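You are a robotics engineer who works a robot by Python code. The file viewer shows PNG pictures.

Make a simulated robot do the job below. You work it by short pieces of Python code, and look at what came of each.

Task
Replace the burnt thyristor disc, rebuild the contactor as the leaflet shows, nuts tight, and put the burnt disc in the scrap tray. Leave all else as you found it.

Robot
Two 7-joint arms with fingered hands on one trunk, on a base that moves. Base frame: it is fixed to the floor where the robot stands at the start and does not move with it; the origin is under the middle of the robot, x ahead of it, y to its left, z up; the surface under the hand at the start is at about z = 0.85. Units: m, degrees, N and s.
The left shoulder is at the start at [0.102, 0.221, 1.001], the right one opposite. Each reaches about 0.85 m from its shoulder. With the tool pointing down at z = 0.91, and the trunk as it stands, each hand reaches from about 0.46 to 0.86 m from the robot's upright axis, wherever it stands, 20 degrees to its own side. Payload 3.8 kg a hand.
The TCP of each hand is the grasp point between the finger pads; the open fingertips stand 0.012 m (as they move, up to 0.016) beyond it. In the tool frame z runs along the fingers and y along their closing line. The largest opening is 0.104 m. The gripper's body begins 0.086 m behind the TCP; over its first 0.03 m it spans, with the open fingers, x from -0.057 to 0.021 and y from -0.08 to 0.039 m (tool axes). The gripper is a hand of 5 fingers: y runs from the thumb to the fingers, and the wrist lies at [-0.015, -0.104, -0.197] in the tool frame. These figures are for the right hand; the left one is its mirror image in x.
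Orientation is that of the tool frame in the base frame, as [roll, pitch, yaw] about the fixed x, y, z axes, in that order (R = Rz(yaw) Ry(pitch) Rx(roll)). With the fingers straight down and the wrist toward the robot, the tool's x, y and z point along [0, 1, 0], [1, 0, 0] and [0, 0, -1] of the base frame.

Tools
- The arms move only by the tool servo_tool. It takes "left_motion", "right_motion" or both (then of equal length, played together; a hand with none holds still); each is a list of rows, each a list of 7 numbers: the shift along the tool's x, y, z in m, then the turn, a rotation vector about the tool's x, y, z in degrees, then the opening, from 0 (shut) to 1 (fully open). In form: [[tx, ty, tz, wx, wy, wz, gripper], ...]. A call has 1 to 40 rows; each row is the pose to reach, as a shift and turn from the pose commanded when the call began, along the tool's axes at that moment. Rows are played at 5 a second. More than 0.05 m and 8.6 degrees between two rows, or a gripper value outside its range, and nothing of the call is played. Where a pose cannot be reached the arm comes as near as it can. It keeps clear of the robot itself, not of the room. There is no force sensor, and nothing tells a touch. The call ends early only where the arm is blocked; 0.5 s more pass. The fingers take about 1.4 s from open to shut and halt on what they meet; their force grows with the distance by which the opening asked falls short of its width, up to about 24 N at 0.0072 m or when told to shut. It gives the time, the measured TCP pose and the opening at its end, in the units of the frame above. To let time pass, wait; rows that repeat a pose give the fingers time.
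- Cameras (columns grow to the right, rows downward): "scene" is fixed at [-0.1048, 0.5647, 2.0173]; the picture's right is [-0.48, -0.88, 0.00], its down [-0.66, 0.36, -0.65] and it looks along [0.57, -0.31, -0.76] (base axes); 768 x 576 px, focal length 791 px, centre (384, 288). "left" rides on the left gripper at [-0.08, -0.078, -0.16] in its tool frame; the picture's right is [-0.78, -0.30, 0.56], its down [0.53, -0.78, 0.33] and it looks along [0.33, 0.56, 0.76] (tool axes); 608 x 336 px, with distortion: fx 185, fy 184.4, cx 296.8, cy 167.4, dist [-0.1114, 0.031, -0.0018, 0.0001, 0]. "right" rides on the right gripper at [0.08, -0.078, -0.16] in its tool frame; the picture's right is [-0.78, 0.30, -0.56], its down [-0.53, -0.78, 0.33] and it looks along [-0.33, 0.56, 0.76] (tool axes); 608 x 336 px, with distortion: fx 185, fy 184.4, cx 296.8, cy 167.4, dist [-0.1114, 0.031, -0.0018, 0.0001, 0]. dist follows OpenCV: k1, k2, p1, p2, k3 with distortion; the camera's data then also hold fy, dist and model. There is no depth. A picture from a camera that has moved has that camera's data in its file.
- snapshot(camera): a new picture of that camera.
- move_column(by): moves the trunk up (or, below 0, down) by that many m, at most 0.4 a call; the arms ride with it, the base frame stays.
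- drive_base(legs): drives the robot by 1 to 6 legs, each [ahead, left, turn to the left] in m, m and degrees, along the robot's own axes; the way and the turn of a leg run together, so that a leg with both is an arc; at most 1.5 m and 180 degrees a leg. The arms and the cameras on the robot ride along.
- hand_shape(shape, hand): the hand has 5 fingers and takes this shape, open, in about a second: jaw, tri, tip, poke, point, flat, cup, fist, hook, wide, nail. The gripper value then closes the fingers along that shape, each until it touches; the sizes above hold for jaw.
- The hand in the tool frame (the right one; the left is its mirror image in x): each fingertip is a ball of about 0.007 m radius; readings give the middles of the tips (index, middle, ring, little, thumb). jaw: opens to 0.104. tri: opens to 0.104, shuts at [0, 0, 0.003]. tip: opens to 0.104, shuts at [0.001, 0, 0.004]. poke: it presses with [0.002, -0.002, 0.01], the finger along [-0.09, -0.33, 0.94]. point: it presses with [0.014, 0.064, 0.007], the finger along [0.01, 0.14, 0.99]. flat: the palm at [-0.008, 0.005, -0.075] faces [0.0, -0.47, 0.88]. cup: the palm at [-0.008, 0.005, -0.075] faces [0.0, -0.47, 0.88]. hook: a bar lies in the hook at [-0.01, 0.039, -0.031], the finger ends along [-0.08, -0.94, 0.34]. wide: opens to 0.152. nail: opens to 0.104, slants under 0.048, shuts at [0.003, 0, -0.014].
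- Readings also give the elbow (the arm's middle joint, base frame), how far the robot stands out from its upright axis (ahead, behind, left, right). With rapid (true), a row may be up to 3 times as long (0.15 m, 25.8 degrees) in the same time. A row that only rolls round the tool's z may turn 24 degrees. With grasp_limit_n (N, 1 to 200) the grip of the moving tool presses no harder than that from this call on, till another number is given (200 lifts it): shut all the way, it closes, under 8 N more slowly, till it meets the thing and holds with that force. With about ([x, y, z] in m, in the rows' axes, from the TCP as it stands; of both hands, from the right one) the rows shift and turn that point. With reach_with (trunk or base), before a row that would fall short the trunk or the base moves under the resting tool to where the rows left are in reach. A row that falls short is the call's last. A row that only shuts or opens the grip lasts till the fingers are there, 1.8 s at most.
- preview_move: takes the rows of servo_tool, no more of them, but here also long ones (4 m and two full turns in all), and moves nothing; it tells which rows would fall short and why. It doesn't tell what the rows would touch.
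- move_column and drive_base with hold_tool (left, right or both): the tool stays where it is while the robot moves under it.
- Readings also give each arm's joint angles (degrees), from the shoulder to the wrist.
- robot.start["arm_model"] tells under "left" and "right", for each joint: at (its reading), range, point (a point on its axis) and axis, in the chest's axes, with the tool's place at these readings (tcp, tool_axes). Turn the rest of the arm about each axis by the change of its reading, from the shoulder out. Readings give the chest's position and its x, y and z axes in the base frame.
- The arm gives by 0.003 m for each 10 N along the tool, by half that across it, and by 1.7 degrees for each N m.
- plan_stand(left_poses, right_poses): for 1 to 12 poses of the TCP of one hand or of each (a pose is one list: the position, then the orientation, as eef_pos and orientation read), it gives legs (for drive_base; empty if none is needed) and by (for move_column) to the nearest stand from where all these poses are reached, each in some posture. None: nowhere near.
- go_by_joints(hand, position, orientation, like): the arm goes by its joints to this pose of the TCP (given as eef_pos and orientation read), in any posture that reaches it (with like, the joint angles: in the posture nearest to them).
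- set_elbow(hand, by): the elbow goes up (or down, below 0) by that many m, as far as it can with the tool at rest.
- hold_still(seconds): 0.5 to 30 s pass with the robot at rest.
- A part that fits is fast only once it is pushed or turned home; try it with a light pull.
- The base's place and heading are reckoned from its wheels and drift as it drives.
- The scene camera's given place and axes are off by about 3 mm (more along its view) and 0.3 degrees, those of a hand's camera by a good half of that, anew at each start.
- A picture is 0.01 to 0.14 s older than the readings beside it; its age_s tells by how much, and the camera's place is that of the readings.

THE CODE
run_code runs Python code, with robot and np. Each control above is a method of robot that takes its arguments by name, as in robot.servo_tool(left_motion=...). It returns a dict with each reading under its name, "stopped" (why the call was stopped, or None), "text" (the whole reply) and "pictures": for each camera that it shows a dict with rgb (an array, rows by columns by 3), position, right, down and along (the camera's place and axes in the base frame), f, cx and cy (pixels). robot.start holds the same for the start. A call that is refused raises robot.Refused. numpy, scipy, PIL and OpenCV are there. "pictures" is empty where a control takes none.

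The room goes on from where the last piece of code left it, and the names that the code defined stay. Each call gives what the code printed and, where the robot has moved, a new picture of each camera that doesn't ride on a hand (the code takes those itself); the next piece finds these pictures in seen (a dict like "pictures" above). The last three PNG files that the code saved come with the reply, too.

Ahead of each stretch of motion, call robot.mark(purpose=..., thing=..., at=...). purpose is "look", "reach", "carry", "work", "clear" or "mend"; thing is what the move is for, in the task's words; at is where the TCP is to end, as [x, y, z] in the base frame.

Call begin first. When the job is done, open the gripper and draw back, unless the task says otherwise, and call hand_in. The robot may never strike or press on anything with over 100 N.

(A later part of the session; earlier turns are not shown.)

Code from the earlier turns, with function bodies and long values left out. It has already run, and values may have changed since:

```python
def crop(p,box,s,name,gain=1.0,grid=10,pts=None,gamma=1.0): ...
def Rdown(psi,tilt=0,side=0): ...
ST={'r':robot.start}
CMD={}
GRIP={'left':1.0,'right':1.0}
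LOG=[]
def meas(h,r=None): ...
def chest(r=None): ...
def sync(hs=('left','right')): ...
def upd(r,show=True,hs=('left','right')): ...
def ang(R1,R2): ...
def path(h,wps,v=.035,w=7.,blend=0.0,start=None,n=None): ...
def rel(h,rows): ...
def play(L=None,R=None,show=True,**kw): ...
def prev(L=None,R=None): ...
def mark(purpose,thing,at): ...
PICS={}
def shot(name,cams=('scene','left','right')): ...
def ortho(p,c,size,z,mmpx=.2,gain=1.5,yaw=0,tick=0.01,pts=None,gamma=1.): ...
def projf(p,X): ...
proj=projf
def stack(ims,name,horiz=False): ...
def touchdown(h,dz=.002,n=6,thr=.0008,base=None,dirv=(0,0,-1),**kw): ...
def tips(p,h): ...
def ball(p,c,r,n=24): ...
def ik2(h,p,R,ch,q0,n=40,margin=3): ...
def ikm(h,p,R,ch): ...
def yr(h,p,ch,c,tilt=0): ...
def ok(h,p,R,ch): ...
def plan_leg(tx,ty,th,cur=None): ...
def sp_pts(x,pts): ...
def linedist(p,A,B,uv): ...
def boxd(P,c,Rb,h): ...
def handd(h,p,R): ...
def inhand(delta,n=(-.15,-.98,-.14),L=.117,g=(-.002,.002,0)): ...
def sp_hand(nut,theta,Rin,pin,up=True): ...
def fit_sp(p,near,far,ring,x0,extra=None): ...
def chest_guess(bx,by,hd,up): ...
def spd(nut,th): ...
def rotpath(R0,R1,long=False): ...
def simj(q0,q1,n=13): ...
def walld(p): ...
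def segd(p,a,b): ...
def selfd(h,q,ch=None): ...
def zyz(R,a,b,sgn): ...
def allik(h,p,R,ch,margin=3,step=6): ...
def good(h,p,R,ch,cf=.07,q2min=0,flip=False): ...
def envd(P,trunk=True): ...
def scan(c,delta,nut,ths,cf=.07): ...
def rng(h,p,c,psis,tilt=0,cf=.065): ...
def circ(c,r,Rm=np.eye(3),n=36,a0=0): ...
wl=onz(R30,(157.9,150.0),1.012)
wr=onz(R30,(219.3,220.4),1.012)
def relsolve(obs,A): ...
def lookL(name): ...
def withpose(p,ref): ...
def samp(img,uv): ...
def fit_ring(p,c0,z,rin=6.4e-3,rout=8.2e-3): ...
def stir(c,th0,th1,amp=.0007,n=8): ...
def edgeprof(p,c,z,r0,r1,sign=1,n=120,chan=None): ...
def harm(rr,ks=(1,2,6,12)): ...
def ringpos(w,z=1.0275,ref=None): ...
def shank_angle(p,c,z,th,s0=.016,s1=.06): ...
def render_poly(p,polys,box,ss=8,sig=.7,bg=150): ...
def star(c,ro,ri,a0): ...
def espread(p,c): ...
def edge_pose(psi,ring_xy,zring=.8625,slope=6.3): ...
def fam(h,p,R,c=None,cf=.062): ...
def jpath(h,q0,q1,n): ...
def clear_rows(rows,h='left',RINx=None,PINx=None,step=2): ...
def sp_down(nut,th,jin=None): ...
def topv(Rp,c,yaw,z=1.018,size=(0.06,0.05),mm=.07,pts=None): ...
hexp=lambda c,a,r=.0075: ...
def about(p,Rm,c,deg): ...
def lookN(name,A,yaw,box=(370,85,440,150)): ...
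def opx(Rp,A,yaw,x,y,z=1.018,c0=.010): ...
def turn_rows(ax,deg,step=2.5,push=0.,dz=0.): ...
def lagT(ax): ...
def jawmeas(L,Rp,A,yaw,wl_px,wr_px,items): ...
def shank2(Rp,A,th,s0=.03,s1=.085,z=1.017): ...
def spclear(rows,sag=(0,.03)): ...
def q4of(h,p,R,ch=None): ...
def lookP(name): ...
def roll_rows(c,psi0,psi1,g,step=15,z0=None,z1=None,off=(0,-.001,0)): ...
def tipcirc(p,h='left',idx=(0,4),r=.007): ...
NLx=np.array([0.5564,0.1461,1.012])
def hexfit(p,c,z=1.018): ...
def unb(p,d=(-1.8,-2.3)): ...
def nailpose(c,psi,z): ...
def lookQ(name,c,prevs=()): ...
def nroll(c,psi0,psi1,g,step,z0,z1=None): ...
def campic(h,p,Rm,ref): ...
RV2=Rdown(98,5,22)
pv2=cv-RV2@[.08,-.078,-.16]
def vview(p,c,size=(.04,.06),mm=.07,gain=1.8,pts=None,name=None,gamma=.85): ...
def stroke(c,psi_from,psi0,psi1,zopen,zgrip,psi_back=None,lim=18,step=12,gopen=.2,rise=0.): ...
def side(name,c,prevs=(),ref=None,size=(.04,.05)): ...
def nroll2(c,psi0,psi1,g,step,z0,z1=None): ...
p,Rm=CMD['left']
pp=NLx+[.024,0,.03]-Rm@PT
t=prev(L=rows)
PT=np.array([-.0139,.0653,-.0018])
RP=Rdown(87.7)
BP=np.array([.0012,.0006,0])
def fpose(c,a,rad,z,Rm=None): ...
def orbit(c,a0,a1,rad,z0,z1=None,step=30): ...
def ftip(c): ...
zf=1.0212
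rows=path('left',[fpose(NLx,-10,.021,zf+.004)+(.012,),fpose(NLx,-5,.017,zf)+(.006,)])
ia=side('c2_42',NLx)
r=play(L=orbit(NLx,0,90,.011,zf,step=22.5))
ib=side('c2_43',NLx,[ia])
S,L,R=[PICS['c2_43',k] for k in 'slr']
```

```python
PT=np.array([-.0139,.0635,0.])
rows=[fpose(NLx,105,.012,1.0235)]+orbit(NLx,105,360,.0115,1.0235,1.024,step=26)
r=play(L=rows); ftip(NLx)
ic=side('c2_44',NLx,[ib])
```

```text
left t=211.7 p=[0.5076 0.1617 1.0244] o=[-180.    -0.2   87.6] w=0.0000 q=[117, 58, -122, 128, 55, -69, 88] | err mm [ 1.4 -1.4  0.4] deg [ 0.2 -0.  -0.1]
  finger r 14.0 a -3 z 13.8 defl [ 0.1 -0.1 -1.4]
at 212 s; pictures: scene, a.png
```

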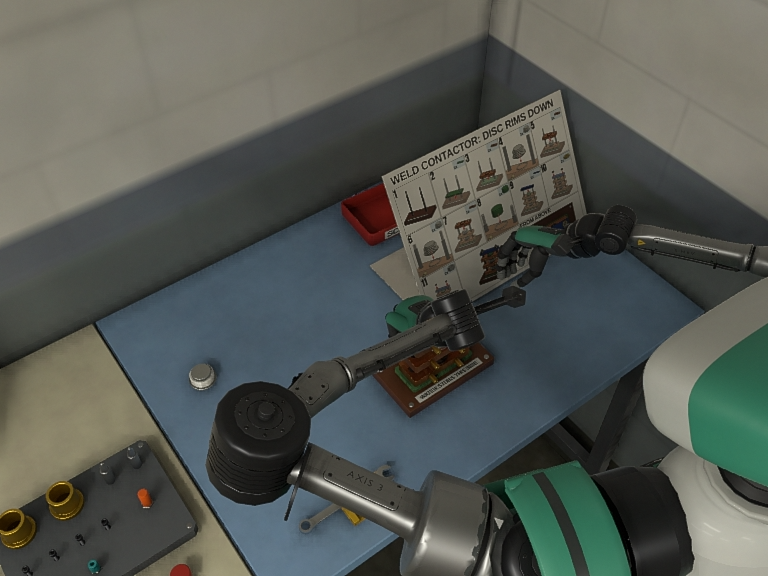

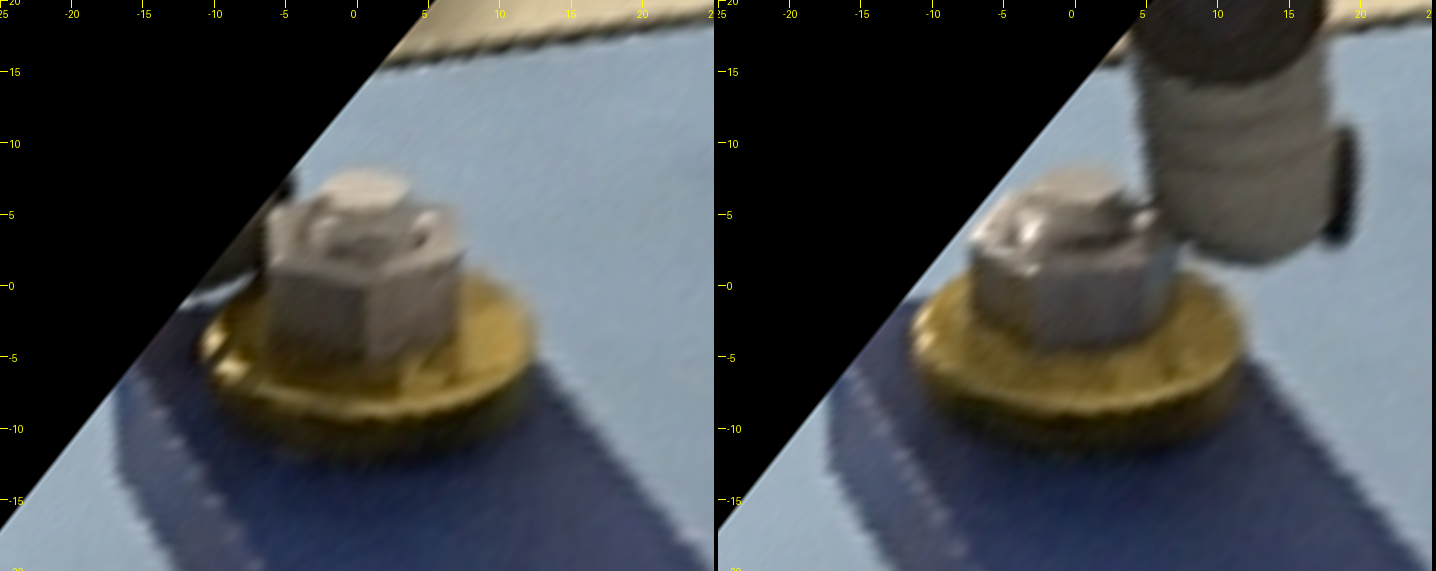

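```python
def wipe(c,z,sgn=1,rin=.008,half=70,rout=.019):
    rows=[fpose(c,-sgn*half*.55,rout+.001,z),fpose(c,-sgn*half,rout-.003,z),fpose(c,-sgn*half,rin+.001,z)]
    rows+=orbit(c,-sgn*half,sgn*half,rin,z,step=28)
    rows+=[fpose(c,sgn*half*.8,rout-.001,z),fpose(c,0,rout+.002,z)]
    return rows
PT=np.array([-.0139,.064,-.0012])
mark('work','left nut',fpose(NLx,0,.011,1.021)[0])
rows=[fpose(NLx,-10,.019,1.0215)]+wipe(NLx,1.0208)[:6]
r=play(L=rows); ftip(NLx)
id_=side('c2_45',NLx,[ic])
```

```text
left t=213.5 p=[0.5036 0.1638 1.0207] o=[179.8  -0.3  87.5] w=0.0000 q=[116, 59, -121, 129, 54, -69, 88] | err mm [ 1.6 -1.3  1.1] deg [ 0.3 -0.2 -0.2]
  finger r 14.1 a 5 z 10.6 defl [ 0.4  3.5 -0.5]
at 213 s; pictures: scene, a.png
```

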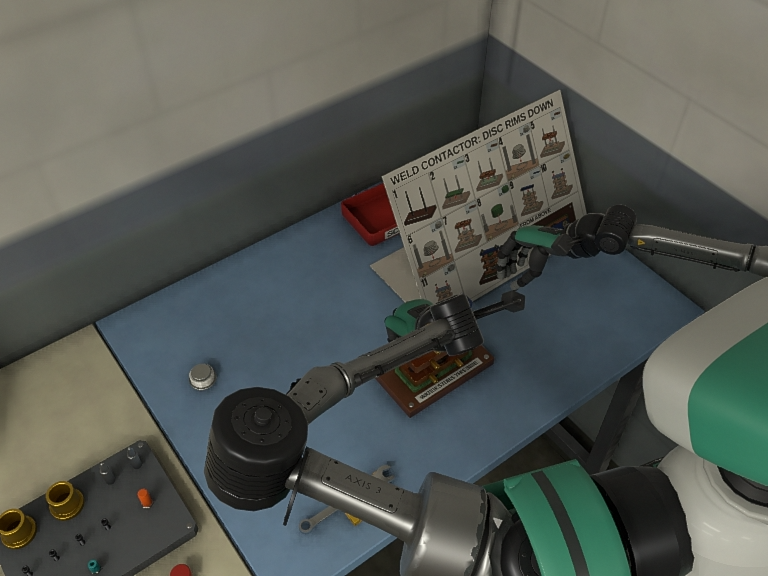

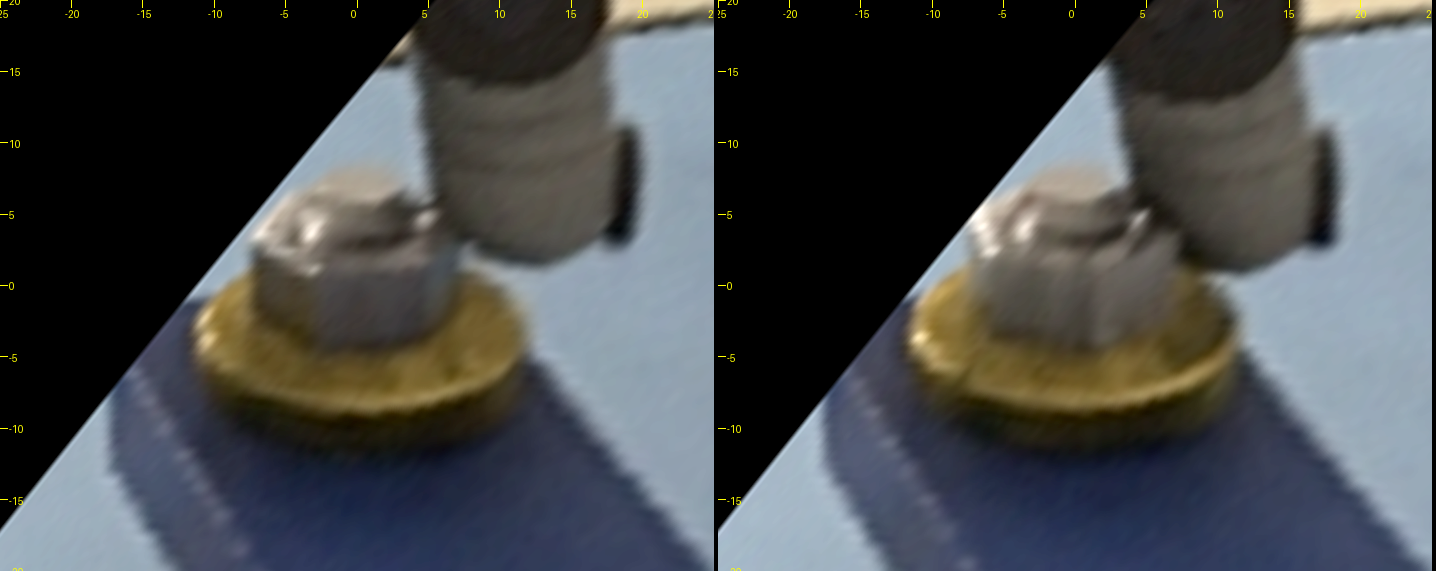

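```python
rows=wipe(NLx,1.0208)[6:]+wipe(NLx,1.0208)+wipe(NLx,1.0215)
r=play(L=rows); ftip(NLx)
ie=side('c2_46',NLx,[id_])
```

```text
left t=219.2 p=[0.5161 0.1621 1.0182] o=[-179.9   -0.1   87.6] w=0.0959 q=[116, 57, -121, 126, 55, -68, 87] | err mm [ 0.9 -1.1 -2.1] deg [ 0.1  0.1 -0.1]
  finger r 21.4 a -2 z 6.0 defl [-0.2 -1.7  1.3]
at 219 s; pictures: scene, a.png
```

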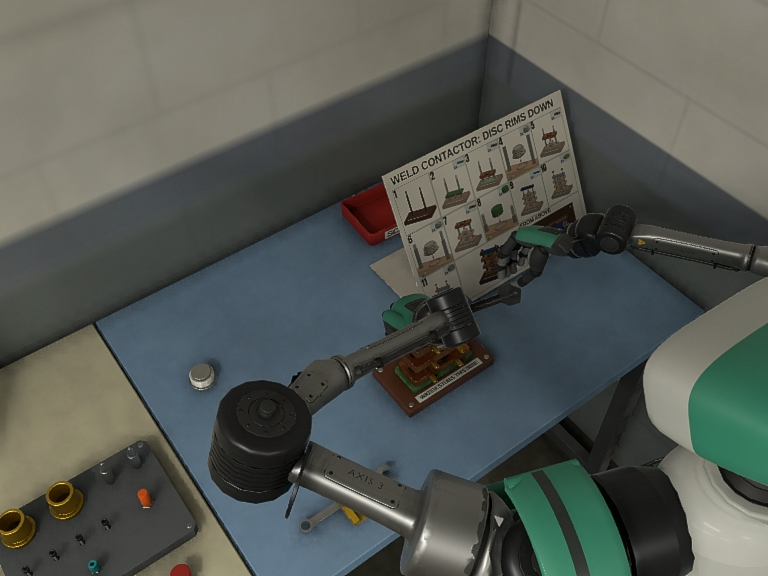

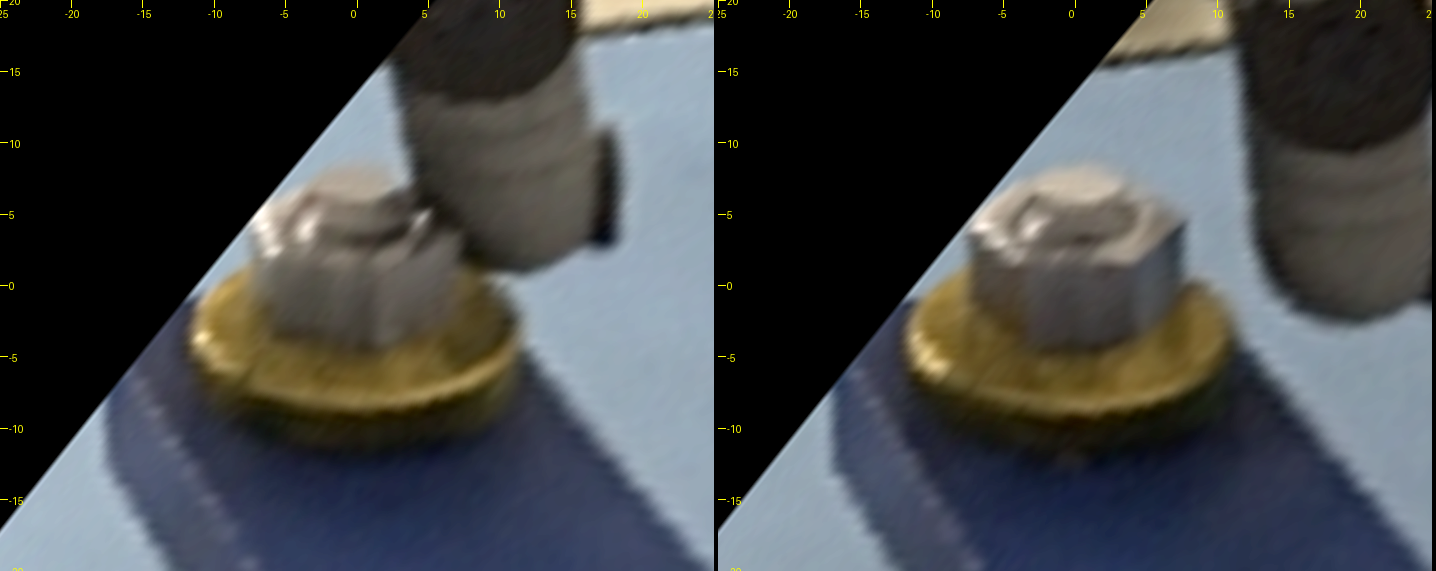

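```python
p,Rm=CMD['left']
pn,Rn=nailpose(NLx,87.7,1.043)
mark('reach','left nut',nailpose(NLx,112.2,1.006)[0])
r=play(L=path('left',[(p+[0.003,0,.022],Rm,1.,.02),(pn,Rn,1.)],blend=.3))
r=upd(robot.hand_shape(shape='nail',hand='left'),hs=('left',)); GRIP['left']=1.0
pn,Rn=nailpose(NLx,112.2,1.0072)
rows=path('left',[(pn+[0,0,.026],Rdown(100),.22,.006),(pn+[0,0,.008],Rn,.2,.01),(pn,Rn,.2,.005)])
rows=[(a,b,max(.2,1-.2*(i+1))) for i,(a,b,c) in enumerate(rows)]
print([(round(a[2],4),round(c,2)) for a,b,c in rows])
r=play(L=rows); print(np.array(r['left_fingertips'])[[0,4]])
i1=side('c2_47',NLx)
r=play(L=[(pn,Rn,0.)],grasp_limit_n=8); print(np.array(r['left_fingertips'])[[0,4]])
i2=side('c2_48',NLx,[i1])
```

```text
left t=220.5 p=[0.5579 0.1501 1.0435] o=[-179.8   -0.1   87.6] w=0.0959 q=[117, 53, -119, 116, 62, -66, 81] | err mm [0.3 0.  0.5] deg [ 0.1  0.2 -0.1]
left t=221.4 p=[0.5576 0.1504 1.044 ] o=[-179.9   -0.1   87.6] w=0.0946 q=[117, 53, -119, 116, 61, -66, 81] | err mm [0.  0.3 1. ] deg [ 0.1  0.1 -0.1]
[(np.float64(1.0406), 0.8), (np.float64(1.0358), 0.6), (np.float64(1.0293), 0.4), (np.float64(1.0207), 0.2), (np.float64(1.0136), 0.2), (np.float64(1.0093), 0.2), (np.float64(1.0072), 0.2)]
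left t=223.3 p=[0.5543 0.149  1.0059] o=[-179.7    0.1  112. ] w=0.0247 q=[113, 43, -120, 113, 61, -79, 109] | err mm [-1.5 -1.2 -1.3] deg [-0.2  0.2 -0.2]
[[-0.002   0.0173 -0.0138]
 [-0.002  -0.021  -0.0149]]
left t=224.8 p=[0.5543 0.1491 1.0061] o=[-179.8    0.1  112. ] w=0.0139 q=[113, 43, -120, 113, 61, -79, 109] | err mm [-1.5 -1.1 -1.1] deg [-0.2  0.1 -0.2]
[[-0.0031  0.0147 -0.0138]
 [-0.0028 -0.0124 -0.0151]]
at 225 s; pictures: scene, a.png
```

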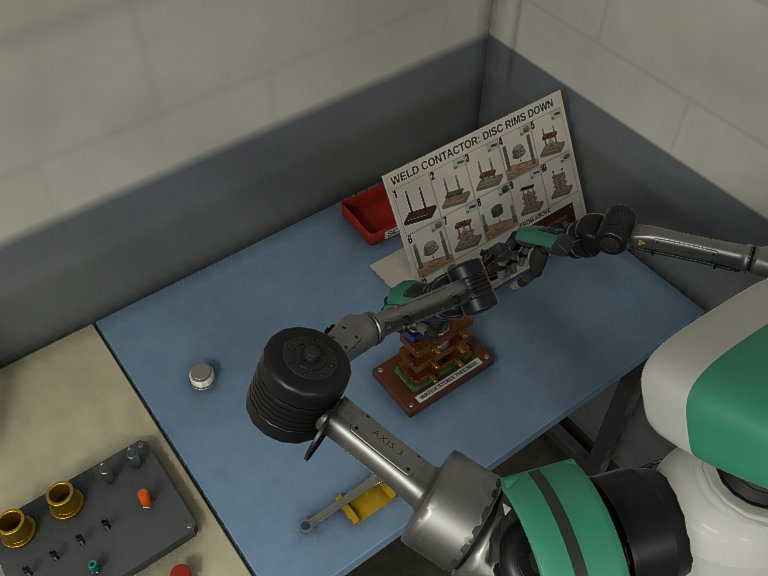

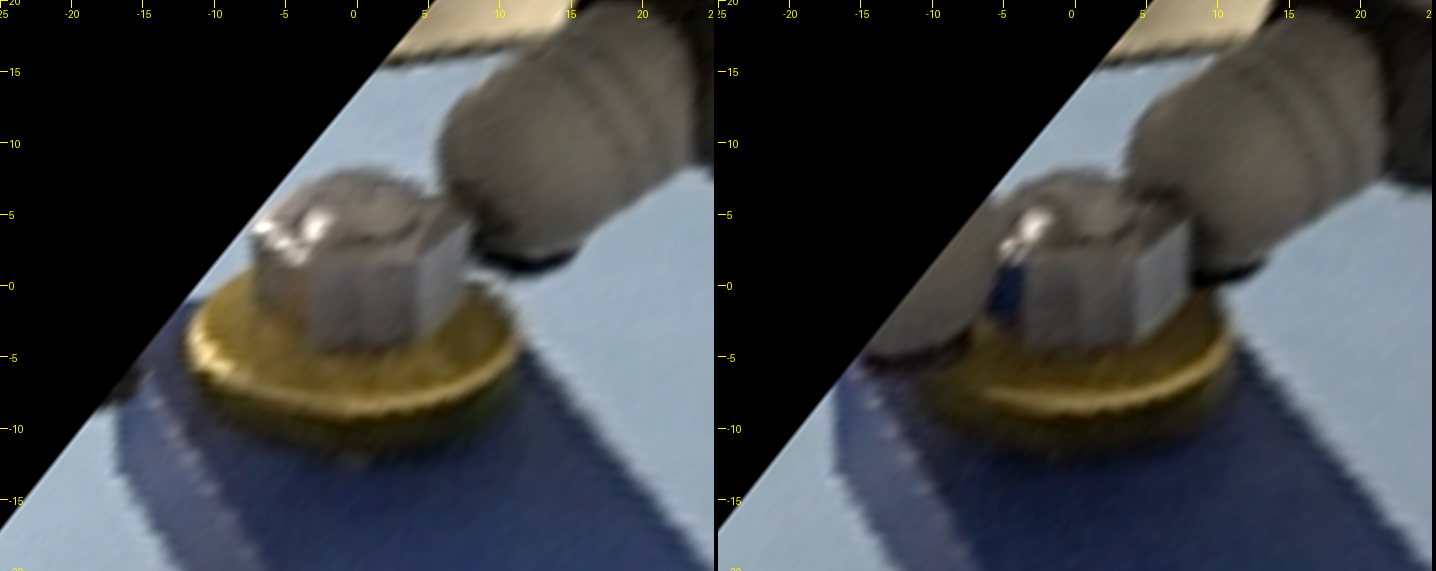

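```python
mark('work','left nut',pn+[0,0,.003])
r=play(L=[(pn+[0,0,.0015],Rn,0.),(pn+[0,0,.0035],Rn,0.)]); print(np.array(r['left_fingertips'])[[0,4]])
i3=side('c2_49',NLx,[i2])
```

```text
left t=225.7 p=[0.5555 0.1513 1.0092] o=[-179.7    0.1  112. ] w=0.0111 q=[113, 43, -120, 112, 61, -79, 108] | err mm [-0.3  1.1 -1.5] deg [-0.2  0.2 -0.2]
[[-0.0029  0.0124 -0.0131]
 [-0.003  -0.0107 -0.0165]]
at 226 s; pictures: scene, a.png
```

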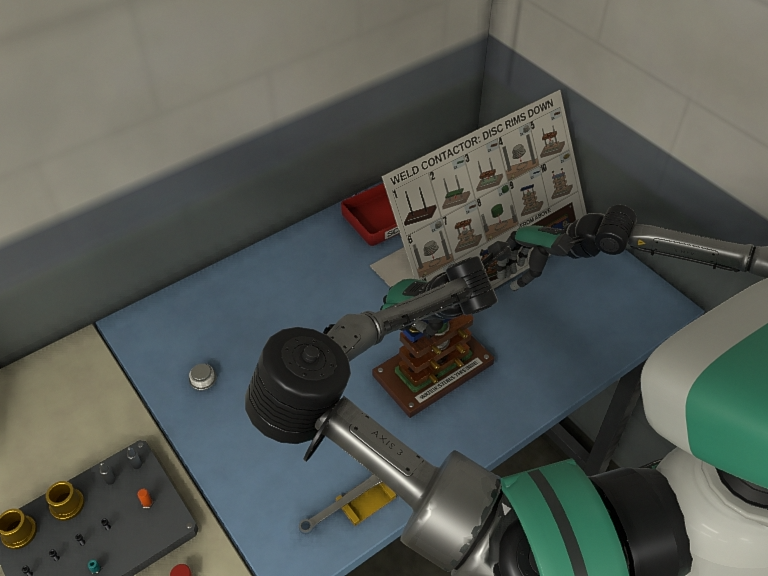

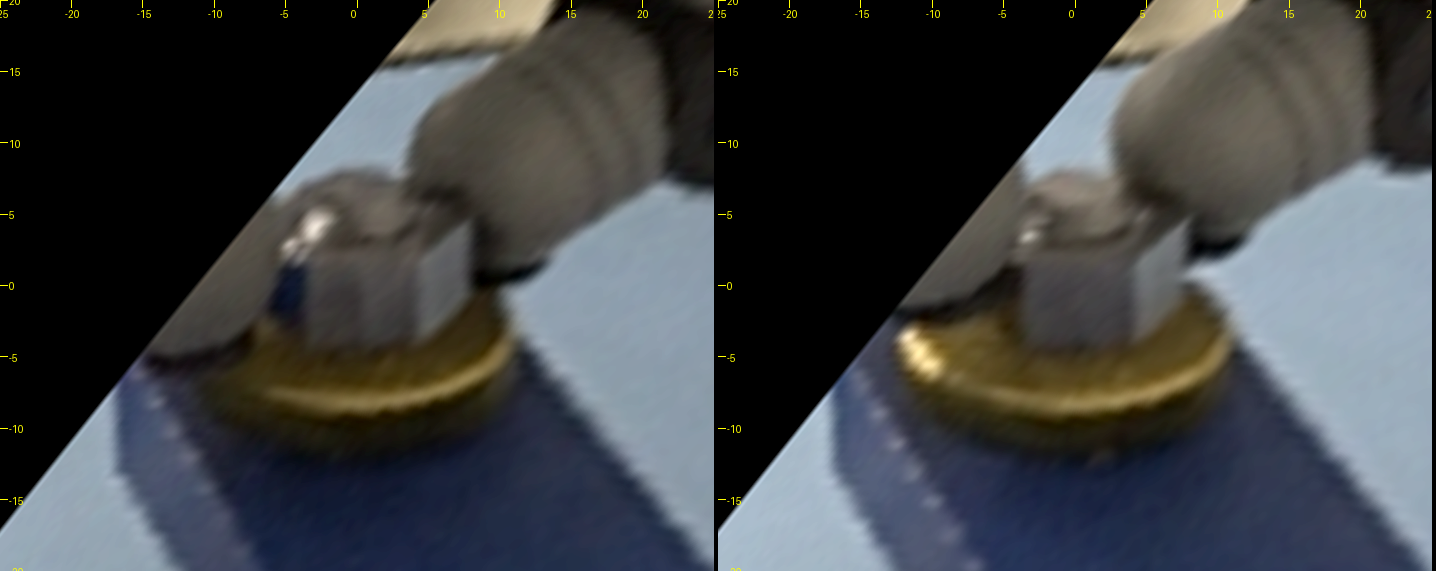

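```python
def stroke(c,psi_from,psi0,psi1,zopen,zgrip,psi_back=None,lim=16,step=14,gopen=.2,rise=.0006,zback=None,show=True):
    rows=[]
    if abs(psi_from-psi0)>.5: rows+=nroll(c,psi_from,psi0,gopen,23,zopen,zopen)
    p,Rm=nailpose(c,psi0,zopen); rows+=[(p,Rm,0.)]
    if abs(zgrip-zopen)>.0005: p,Rm=nailpose(c,psi0,zgrip); rows+=[(p,Rm,0.)]
    rows+=nroll(c,psi0,psi1,0.,step,zgrip,zgrip+rise)
    r=play(L=rows,grasp_limit_n=lim,show=False); ft=np.array(r['left_fingertips'])[[0,4]]; P,Rm=meas('left')
    print('t %.1f w %.4f err'%(r['time_s'],r['left_gripper_width']),((P-CMD['left'][0])*1e3).round(1),'tips rel',(((ft@Rm.T+P)-c)@Rm*[1,1,-1]*1e3).round(1).tolist())
    if psi_back is not None:
        zb=zback or zopen+rise; p,Rm=nailpose(c,psi1,zb)
        play(L=[(p,Rm,gopen)]+nroll(c,psi1,psi_back,gopen,23,zb,zb),show=False)
    return r
pn,Rn=nailpose(NLx,112.2,1.0068)
mark('work','left nut',pn)
play(L=[(pn+[0,0,.003],Rn,.2),(pn,Rn,.2)],show=False)
stroke(NLx,112.2,112.2,175,1.0068,1.005,-7.8,rise=.0002)
stroke(NLx,-7.8,-7.8,175,1.007,1.0052,-7.8)
stroke(NLx,-7.8,-7.8,175,1.0076,1.0058,87.7)
i4=side('c2_50',NLx,[ie])
```

```text
t 230.0 w 0.0094 err [-5.  -0.5  0.2] tips rel [[5.6, 13.3, 8.2], [8.6, -7.2, 9.2]]
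t 237.4 w 0.0000 err [11.1  0.6 -0.5] tips rel [[-12.0, 5.3, 8.2], [-12.4, -5.4, 8.9]]
t 244.9 w 0.0074 err [ 1.4 -0.6  2.1] tips rel [[-1.4, 11.1, 10.0], [-2.5, -12.6, 13.0]]
at 247 s; pictures: scene, a.png
```

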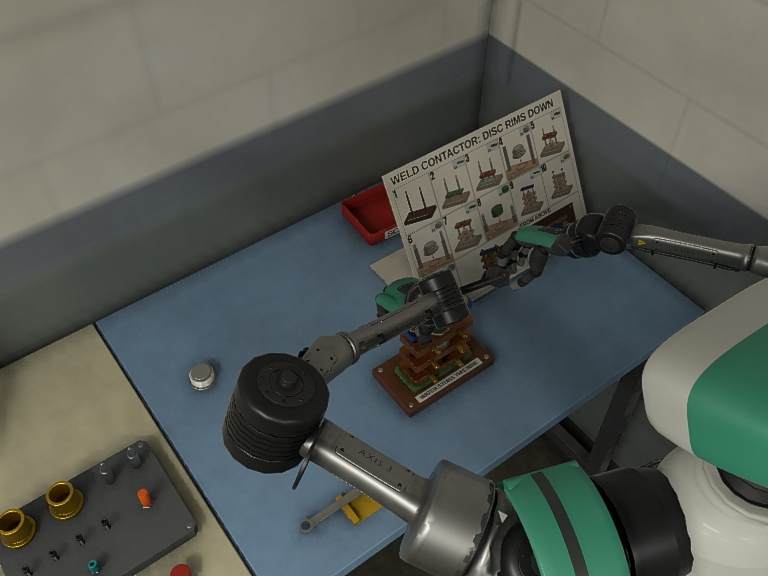

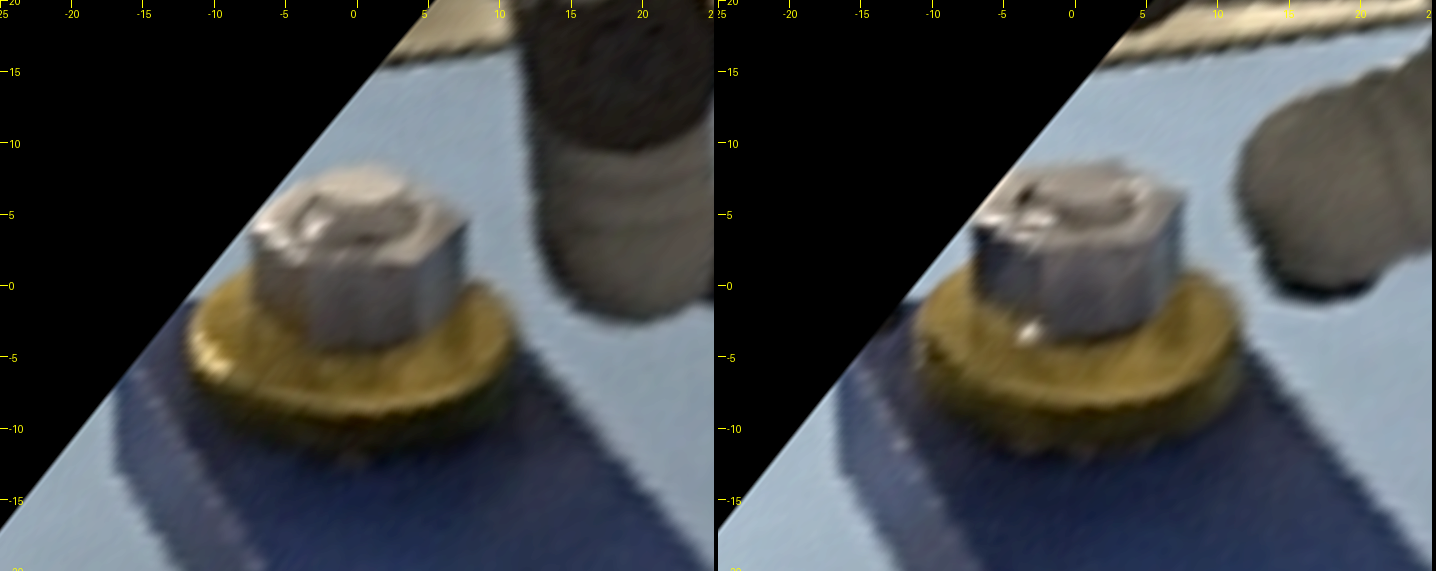

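```python
def stroke(c,psi_from,psi0,psi1,zopen,zgrip,psi_back=None,lim=16,step=12,gopen=.2,rise=.0006,zback=None,gs=.088):
    rows=[]
    if abs(psi_from-psi0)>.5: rows+=nroll(c,psi_from,psi0,gopen,23,zopen,zopen)
    p,Rm=nailpose(c,psi0,zopen); rows+=[(p,Rm,gs)]
    if abs(zgrip-zopen)>.0005: p,Rm=nailpose(c,psi0,zgrip); rows+=[(p,Rm,gs)]
    rows+=nroll(c,psi0,psi1,gs,step,zgrip,zgrip+rise)
    r=play(L=rows,grasp_limit_n=lim,show=False); ft=np.array(r['left_fingertips'])[[0,4]]; P,Rm=meas('left'); e=(P-CMD['left'][0])*1e3
    print('t %.1f w %.4f err'%(r['time_s'],r['left_gripper_width']),e.round(1),'tips rel',(((ft@Rm.T+P)-c)@Rm*[1,1,-1]*1e3).round(1).tolist())
    if psi_back is not None:
        zb=zback or zopen+rise; p,Rm=nailpose(c,psi1,zb)
        play(L=[(p,Rm,gopen)]+nroll(c,psi1,psi_back,gopen,23,zb,zb),show=False)
    return np.hypot(e[0],e[1])
OFFN=np.array([-.0032,-.001,0])
play(L=[(*nailpose(NLx,87.7,1.007),.2)],show=False)
stroke(NLx,87.7,-1,182,1.007,1.0052,87.7)
i5=side('c2_51',NLx,[i4])
```

```text
t 254.3 w 0.0100 err [-0.7  0.5 -0.7] tips rel [[-0.3, 11.7, 8.5], [-0.3, -11.5, 9.7]]
at 256 s; pictures: scene, a.png
```

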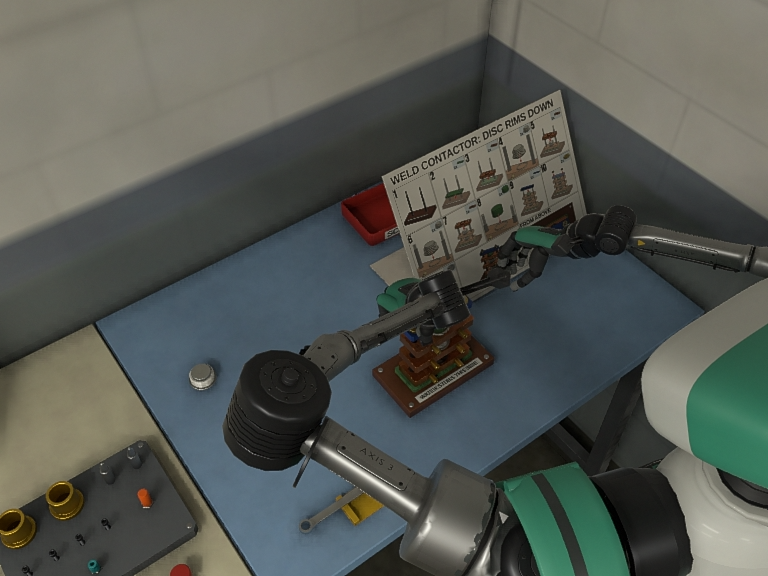

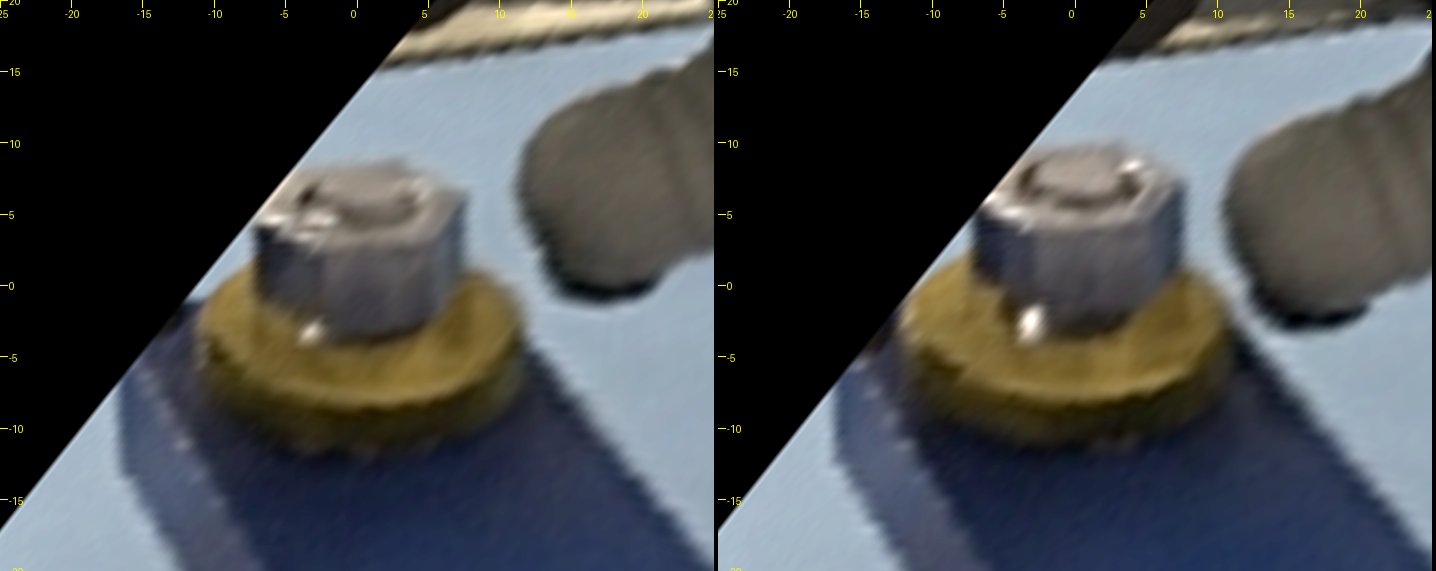

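```python
z=1.0066; pf=87.7
play(L=[(*nailpose(NLx,87.7,z),.2)],show=False)
for k in range(3):
    e=stroke(NLx,pf,0,182,z,z,0 if k<2 else 87.7,step=13); pf=0; z+=.0006
    if e>3.5: break
i6=side('c2_52',NLx,[i5])
```

```text
t 263.4 w 0.0098 err [-0.6 -0.5  1.3] tips rel [[0.5, 11.4, 10.4], [0.1, -13.6, 11.2]]
t 271.9 w 0.0102 err [ 0.1 -0.3  0.2] tips rel [[-1.1, 11.9, 10.3], [1.1, -12.4, 11.9]]
t 279.5 w 0.0095 err [-1.   0.1 -0.6] tips rel [[1.3, 12.0, 9.0], [0.6, -12.8, 10.7]]
at 282 s; pictures: scene, a.png
```

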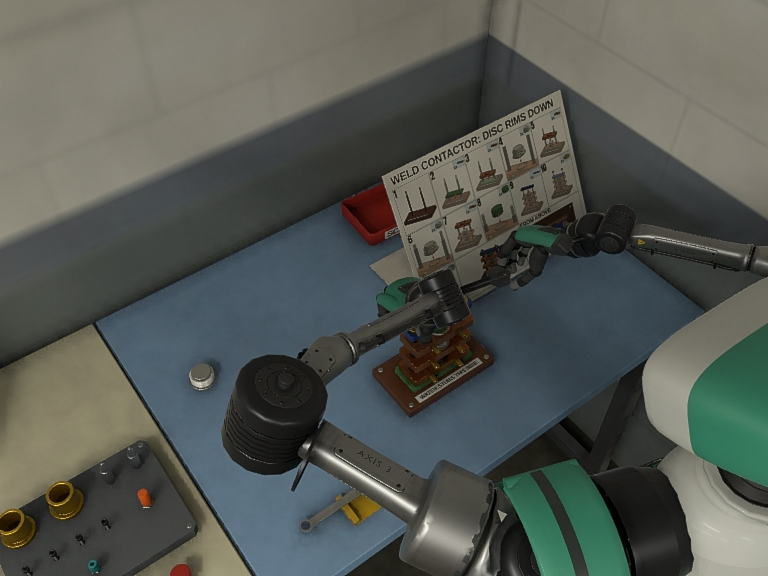

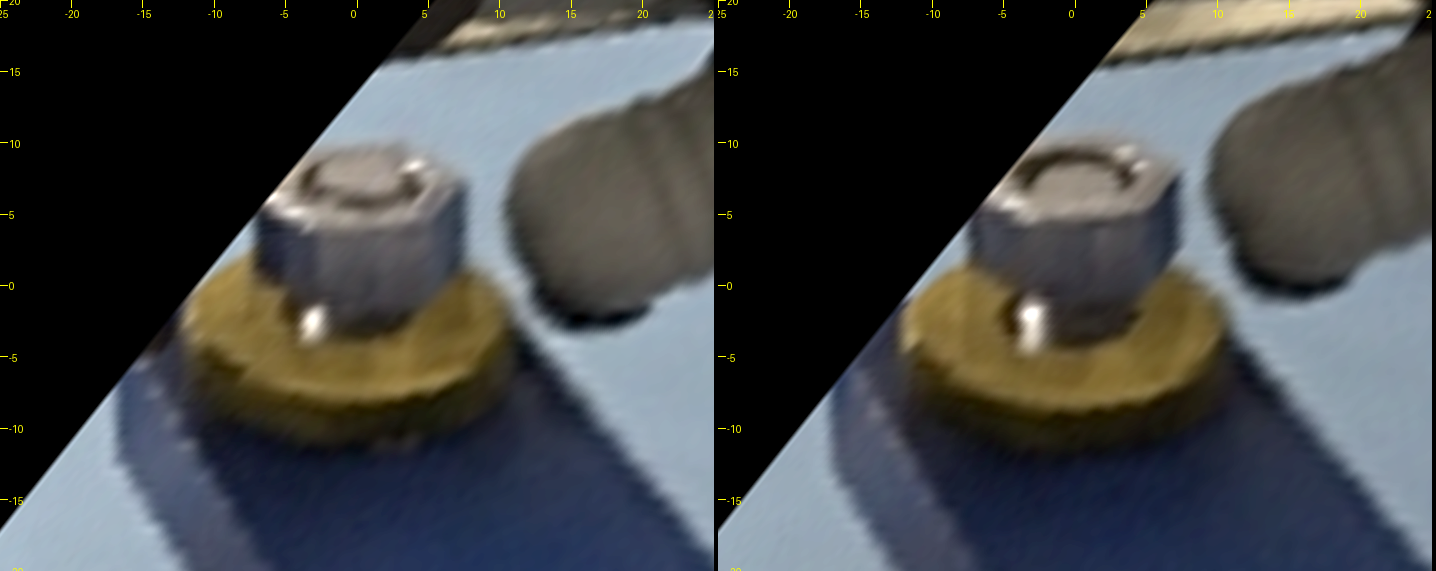

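```python
z=1.008; pf=87.7
play(L=[(*nailpose(NLx,87.7,z),.2)],show=False)
for k in range(3):
    e=stroke(NLx,pf,0,182,z,z,0 if k<2 else 87.7,step=14); pf=0; z+=.0006
    if e>3.5: break
i7=side('c2_53',NLx,[i6])
```

```text
t 288.2 w 0.0096 err [ 1.  -1.4  0.1] tips rel [[0.0, 10.3, 9.4], [-0.2, -14.2, 12.0]]
t 296.0 w 0.0092 err [ 1.  -0.4 -0.1] tips rel [[-1.0, 11.4, 10.1], [-1.0, -13.2, 11.8]]
t 303.6 w 0.0098 err [-0.5  0.5 -1.2] tips rel [[0.4, 12.7, 10.9], [0.5, -12.4, 11.4]]
at 306 s; pictures: scene, a.png
```

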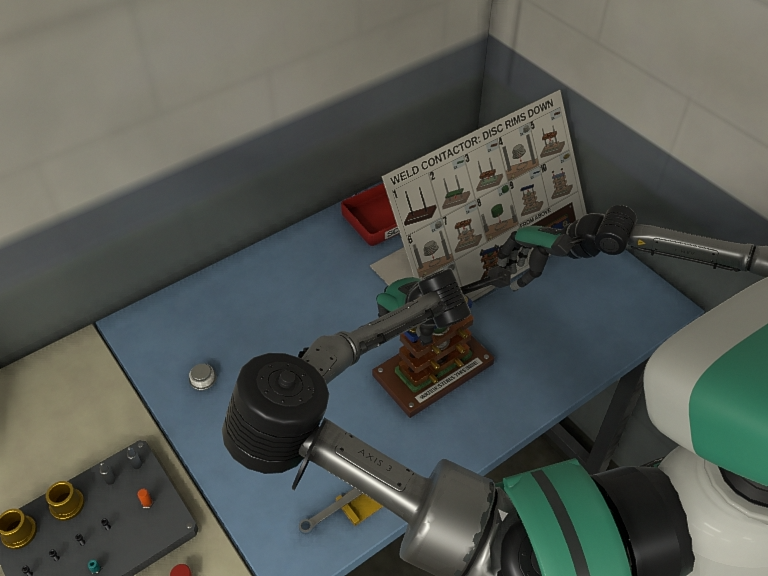

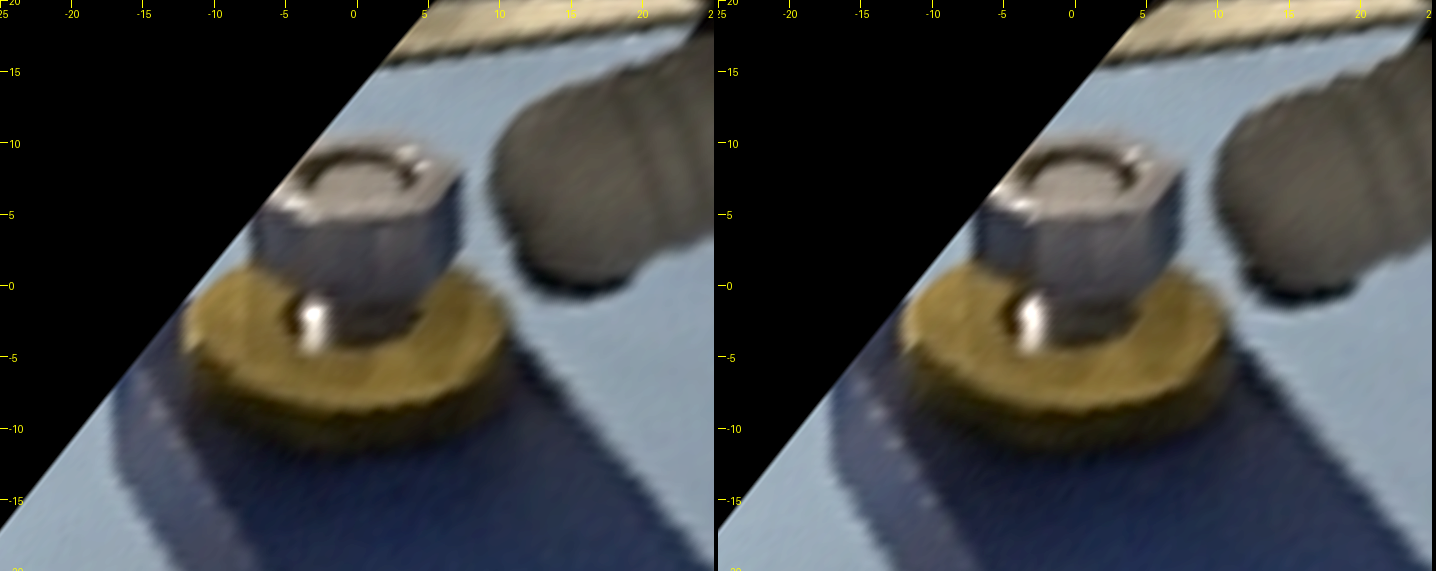

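```python
z=1.0072
rows=[(*nailpose(NLx,87.7,z),.2)]+nroll(NLx,87.7,117,.2,15,z,z)
pn,Rn=nailpose(NLx,117,z)
mark('work','left nut',pn)
r=play(L=rows+[(pn,Rn,.088),(pn+[0,0,.0015],Rn,.088),(pn+[0,0,.003],Rn,.088)],grasp_limit_n=16); print(np.array(r['left_fingertips'])[[0,4]])
i8=side('c2_54',NLx,[i7])
```

```text
left t=309.7 p=[0.5547 0.1491 1.0088] o=[179.6   0.2 116.9] w=0.0145 q=[113, 41, -120, 111, 62, -82, 113] | err mm [-1.1 -0.3 -1.4] deg [ 0.  -0.4 -0.1]
[[-0.0029  0.0149 -0.0132]
 [-0.0017 -0.0153 -0.0136]]
at 310 s; pictures: scene, a.png
```

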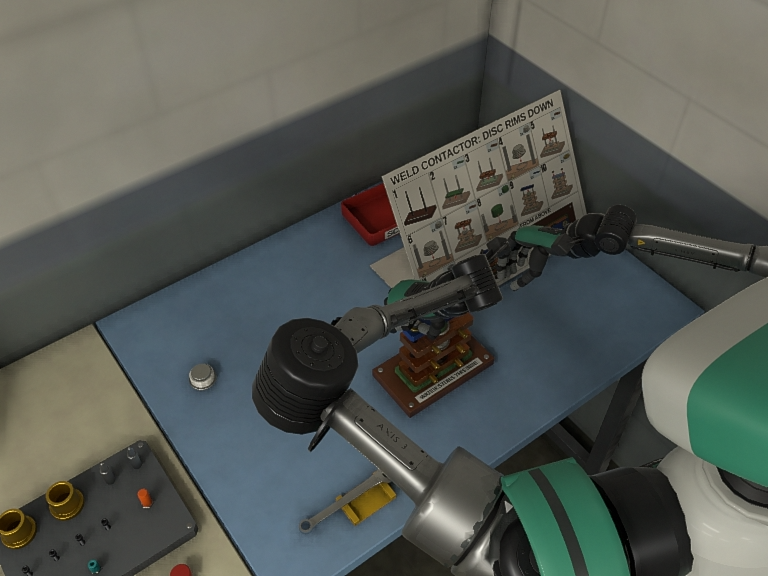

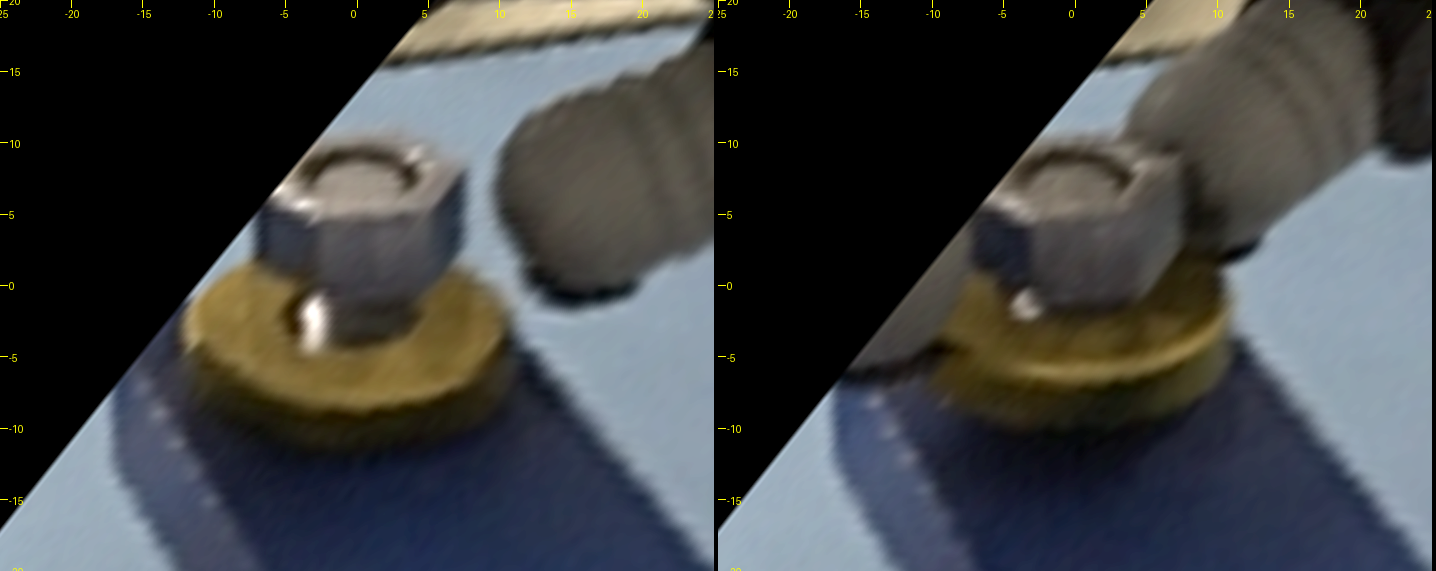

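```python
z=1.0098
pn,Rn=nailpose(NLx,117,z)
r=play(L=[(pn-[0,0,.0015],Rn,.088),(pn-[0,0,.0015],Rn,.2),(pn,Rn,.2),(pn,Rn,.088)]); print(np.array(r['left_fingertips'])[[0,4]])
i9=side('c2_55',NLx,[])
r=play(L=[(pn+[0,0,.0015],Rn,.088),(pn+[0,0,.003],Rn,.088)]); print(np.array(r['left_fingertips'])[[0,4]])
i10=side('c2_56',NLx,[i9])
```

```text
left t=312.1 p=[0.5564 0.1508 1.0083] o=[179.7   0.1 117.1] w=0.0087 q=[113, 41, -120, 111, 62, -82, 113] | err mm [ 0.6  1.4 -1.5] deg [ 0.  -0.3  0.1]
[[-0.0033  0.011  -0.0144]
 [-0.0026 -0.0116 -0.0158]]
left t=313.0 p=[0.5561 0.1499 1.0121] o=[179.8   0.1 117.1] w=0.0100 q=[113, 41, -120, 111, 63, -82, 113] | err mm [ 0.3  0.5 -0.7] deg [ 0.  -0.2  0.1]
[[-0.0037  0.0134 -0.0127]
 [-0.0036 -0.0144 -0.0164]]
at 313 s; pictures: scene, a.png
```

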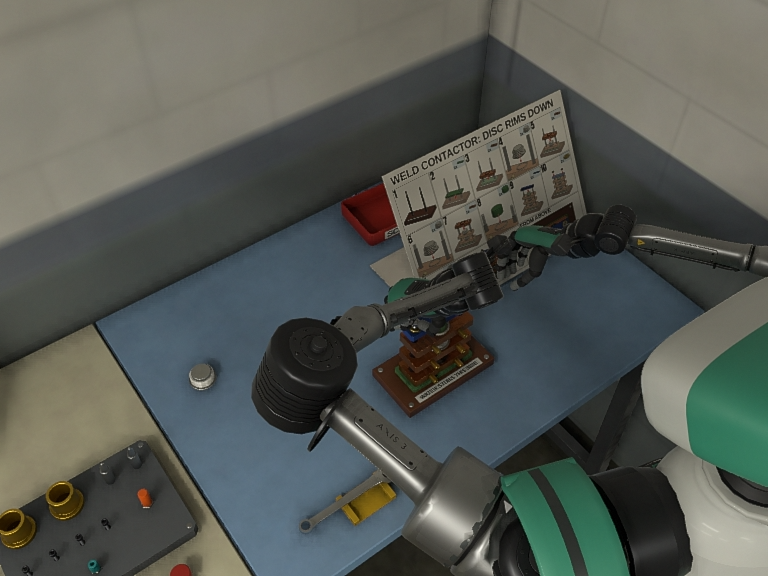

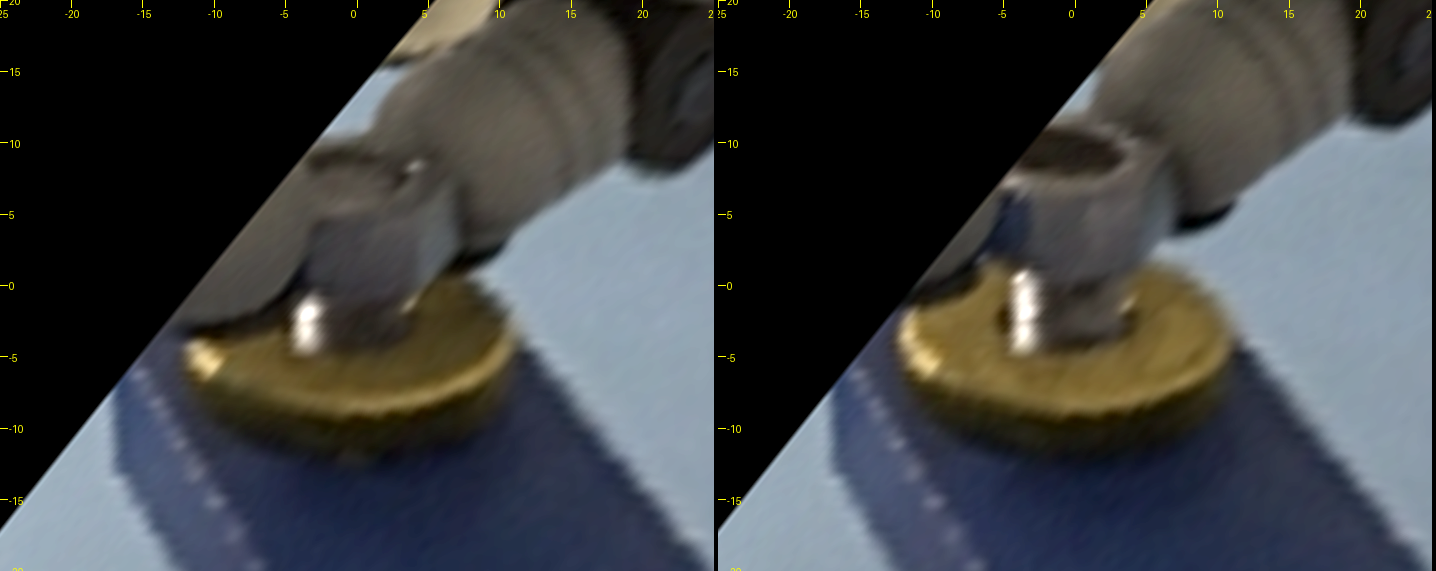

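```python
mark('clear','left nut',pn+[0,0,.02])
r=play(L=[(pn+[0,0,.001],Rn,.088),(pn,Rn,.088),(pn,Rn,.22)],show=False)
i11=side('c2_57',NLx,[])
NRx=NLx+np.r_[(wr-wl)[:2],0]
pv3=pv2+np.r_[(wr-wl)[:2],0]+[0,0,-.003]
pa,Ra=nailpose(NRx,87.7,1.016)
rl=path('left',[(pn+[0,0,.018],Rn,.22,.012),(pa+[0,0.01,.012],Rdown(92),.22,.03),(pa,Ra,.2,.008)],blend=.4)
rr=path('right',[(pv3,RV2,.15)],v=.03)
print(len(rl),len(rr),prev(L=rl,R=rr)[:100]); clear_rows(rr,'right',step=1)
mark('reach','right nut',pa-[0,0,.01])
r=play(L=rl,R=rr)
S,L,R=shot('c2_58'); RREF=R
j0=vview(R,NRx+[0,0,.005],size=(.04,.05))
stack([i11,j0],'a.png',True)
stack([crop(L,(265,165,345,235),10,None,gain=1.8,grid=5,pts=proj(unb(L),np.vstack([tipcirc(L),circ(NRx,.0118,n=30)]))),crop(S,(400,280,480,350),10,None,gain=1.6)],'b.png',True)
```

```text
9 5 every row is in reach
left fingertips at the last pose, as now bent (base frame): [[0.589, 0.051, 1.
79 78 78 77 77
left t=317.2 p=[0.5682 0.0528 1.0168] o=[-180.     0.    87.6] w=0.0220 q=[110, 33, -116, 104, 61, -66, 90] | err mm [-2.3 -1.   0.8] deg [ 0.   0.  -0.1]
right t=317.2 p=[ 0.6171 -0.1692  0.9588] o=[174.6 -21.9 100. ] w=0.0161 q=[75, 40, -83, 72, -86, 36, -171] | err mm [-0.2  2.4  2.6] deg [-0. -0. -0.]
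at 317 s; pictures: scene, a.png, b.png
```

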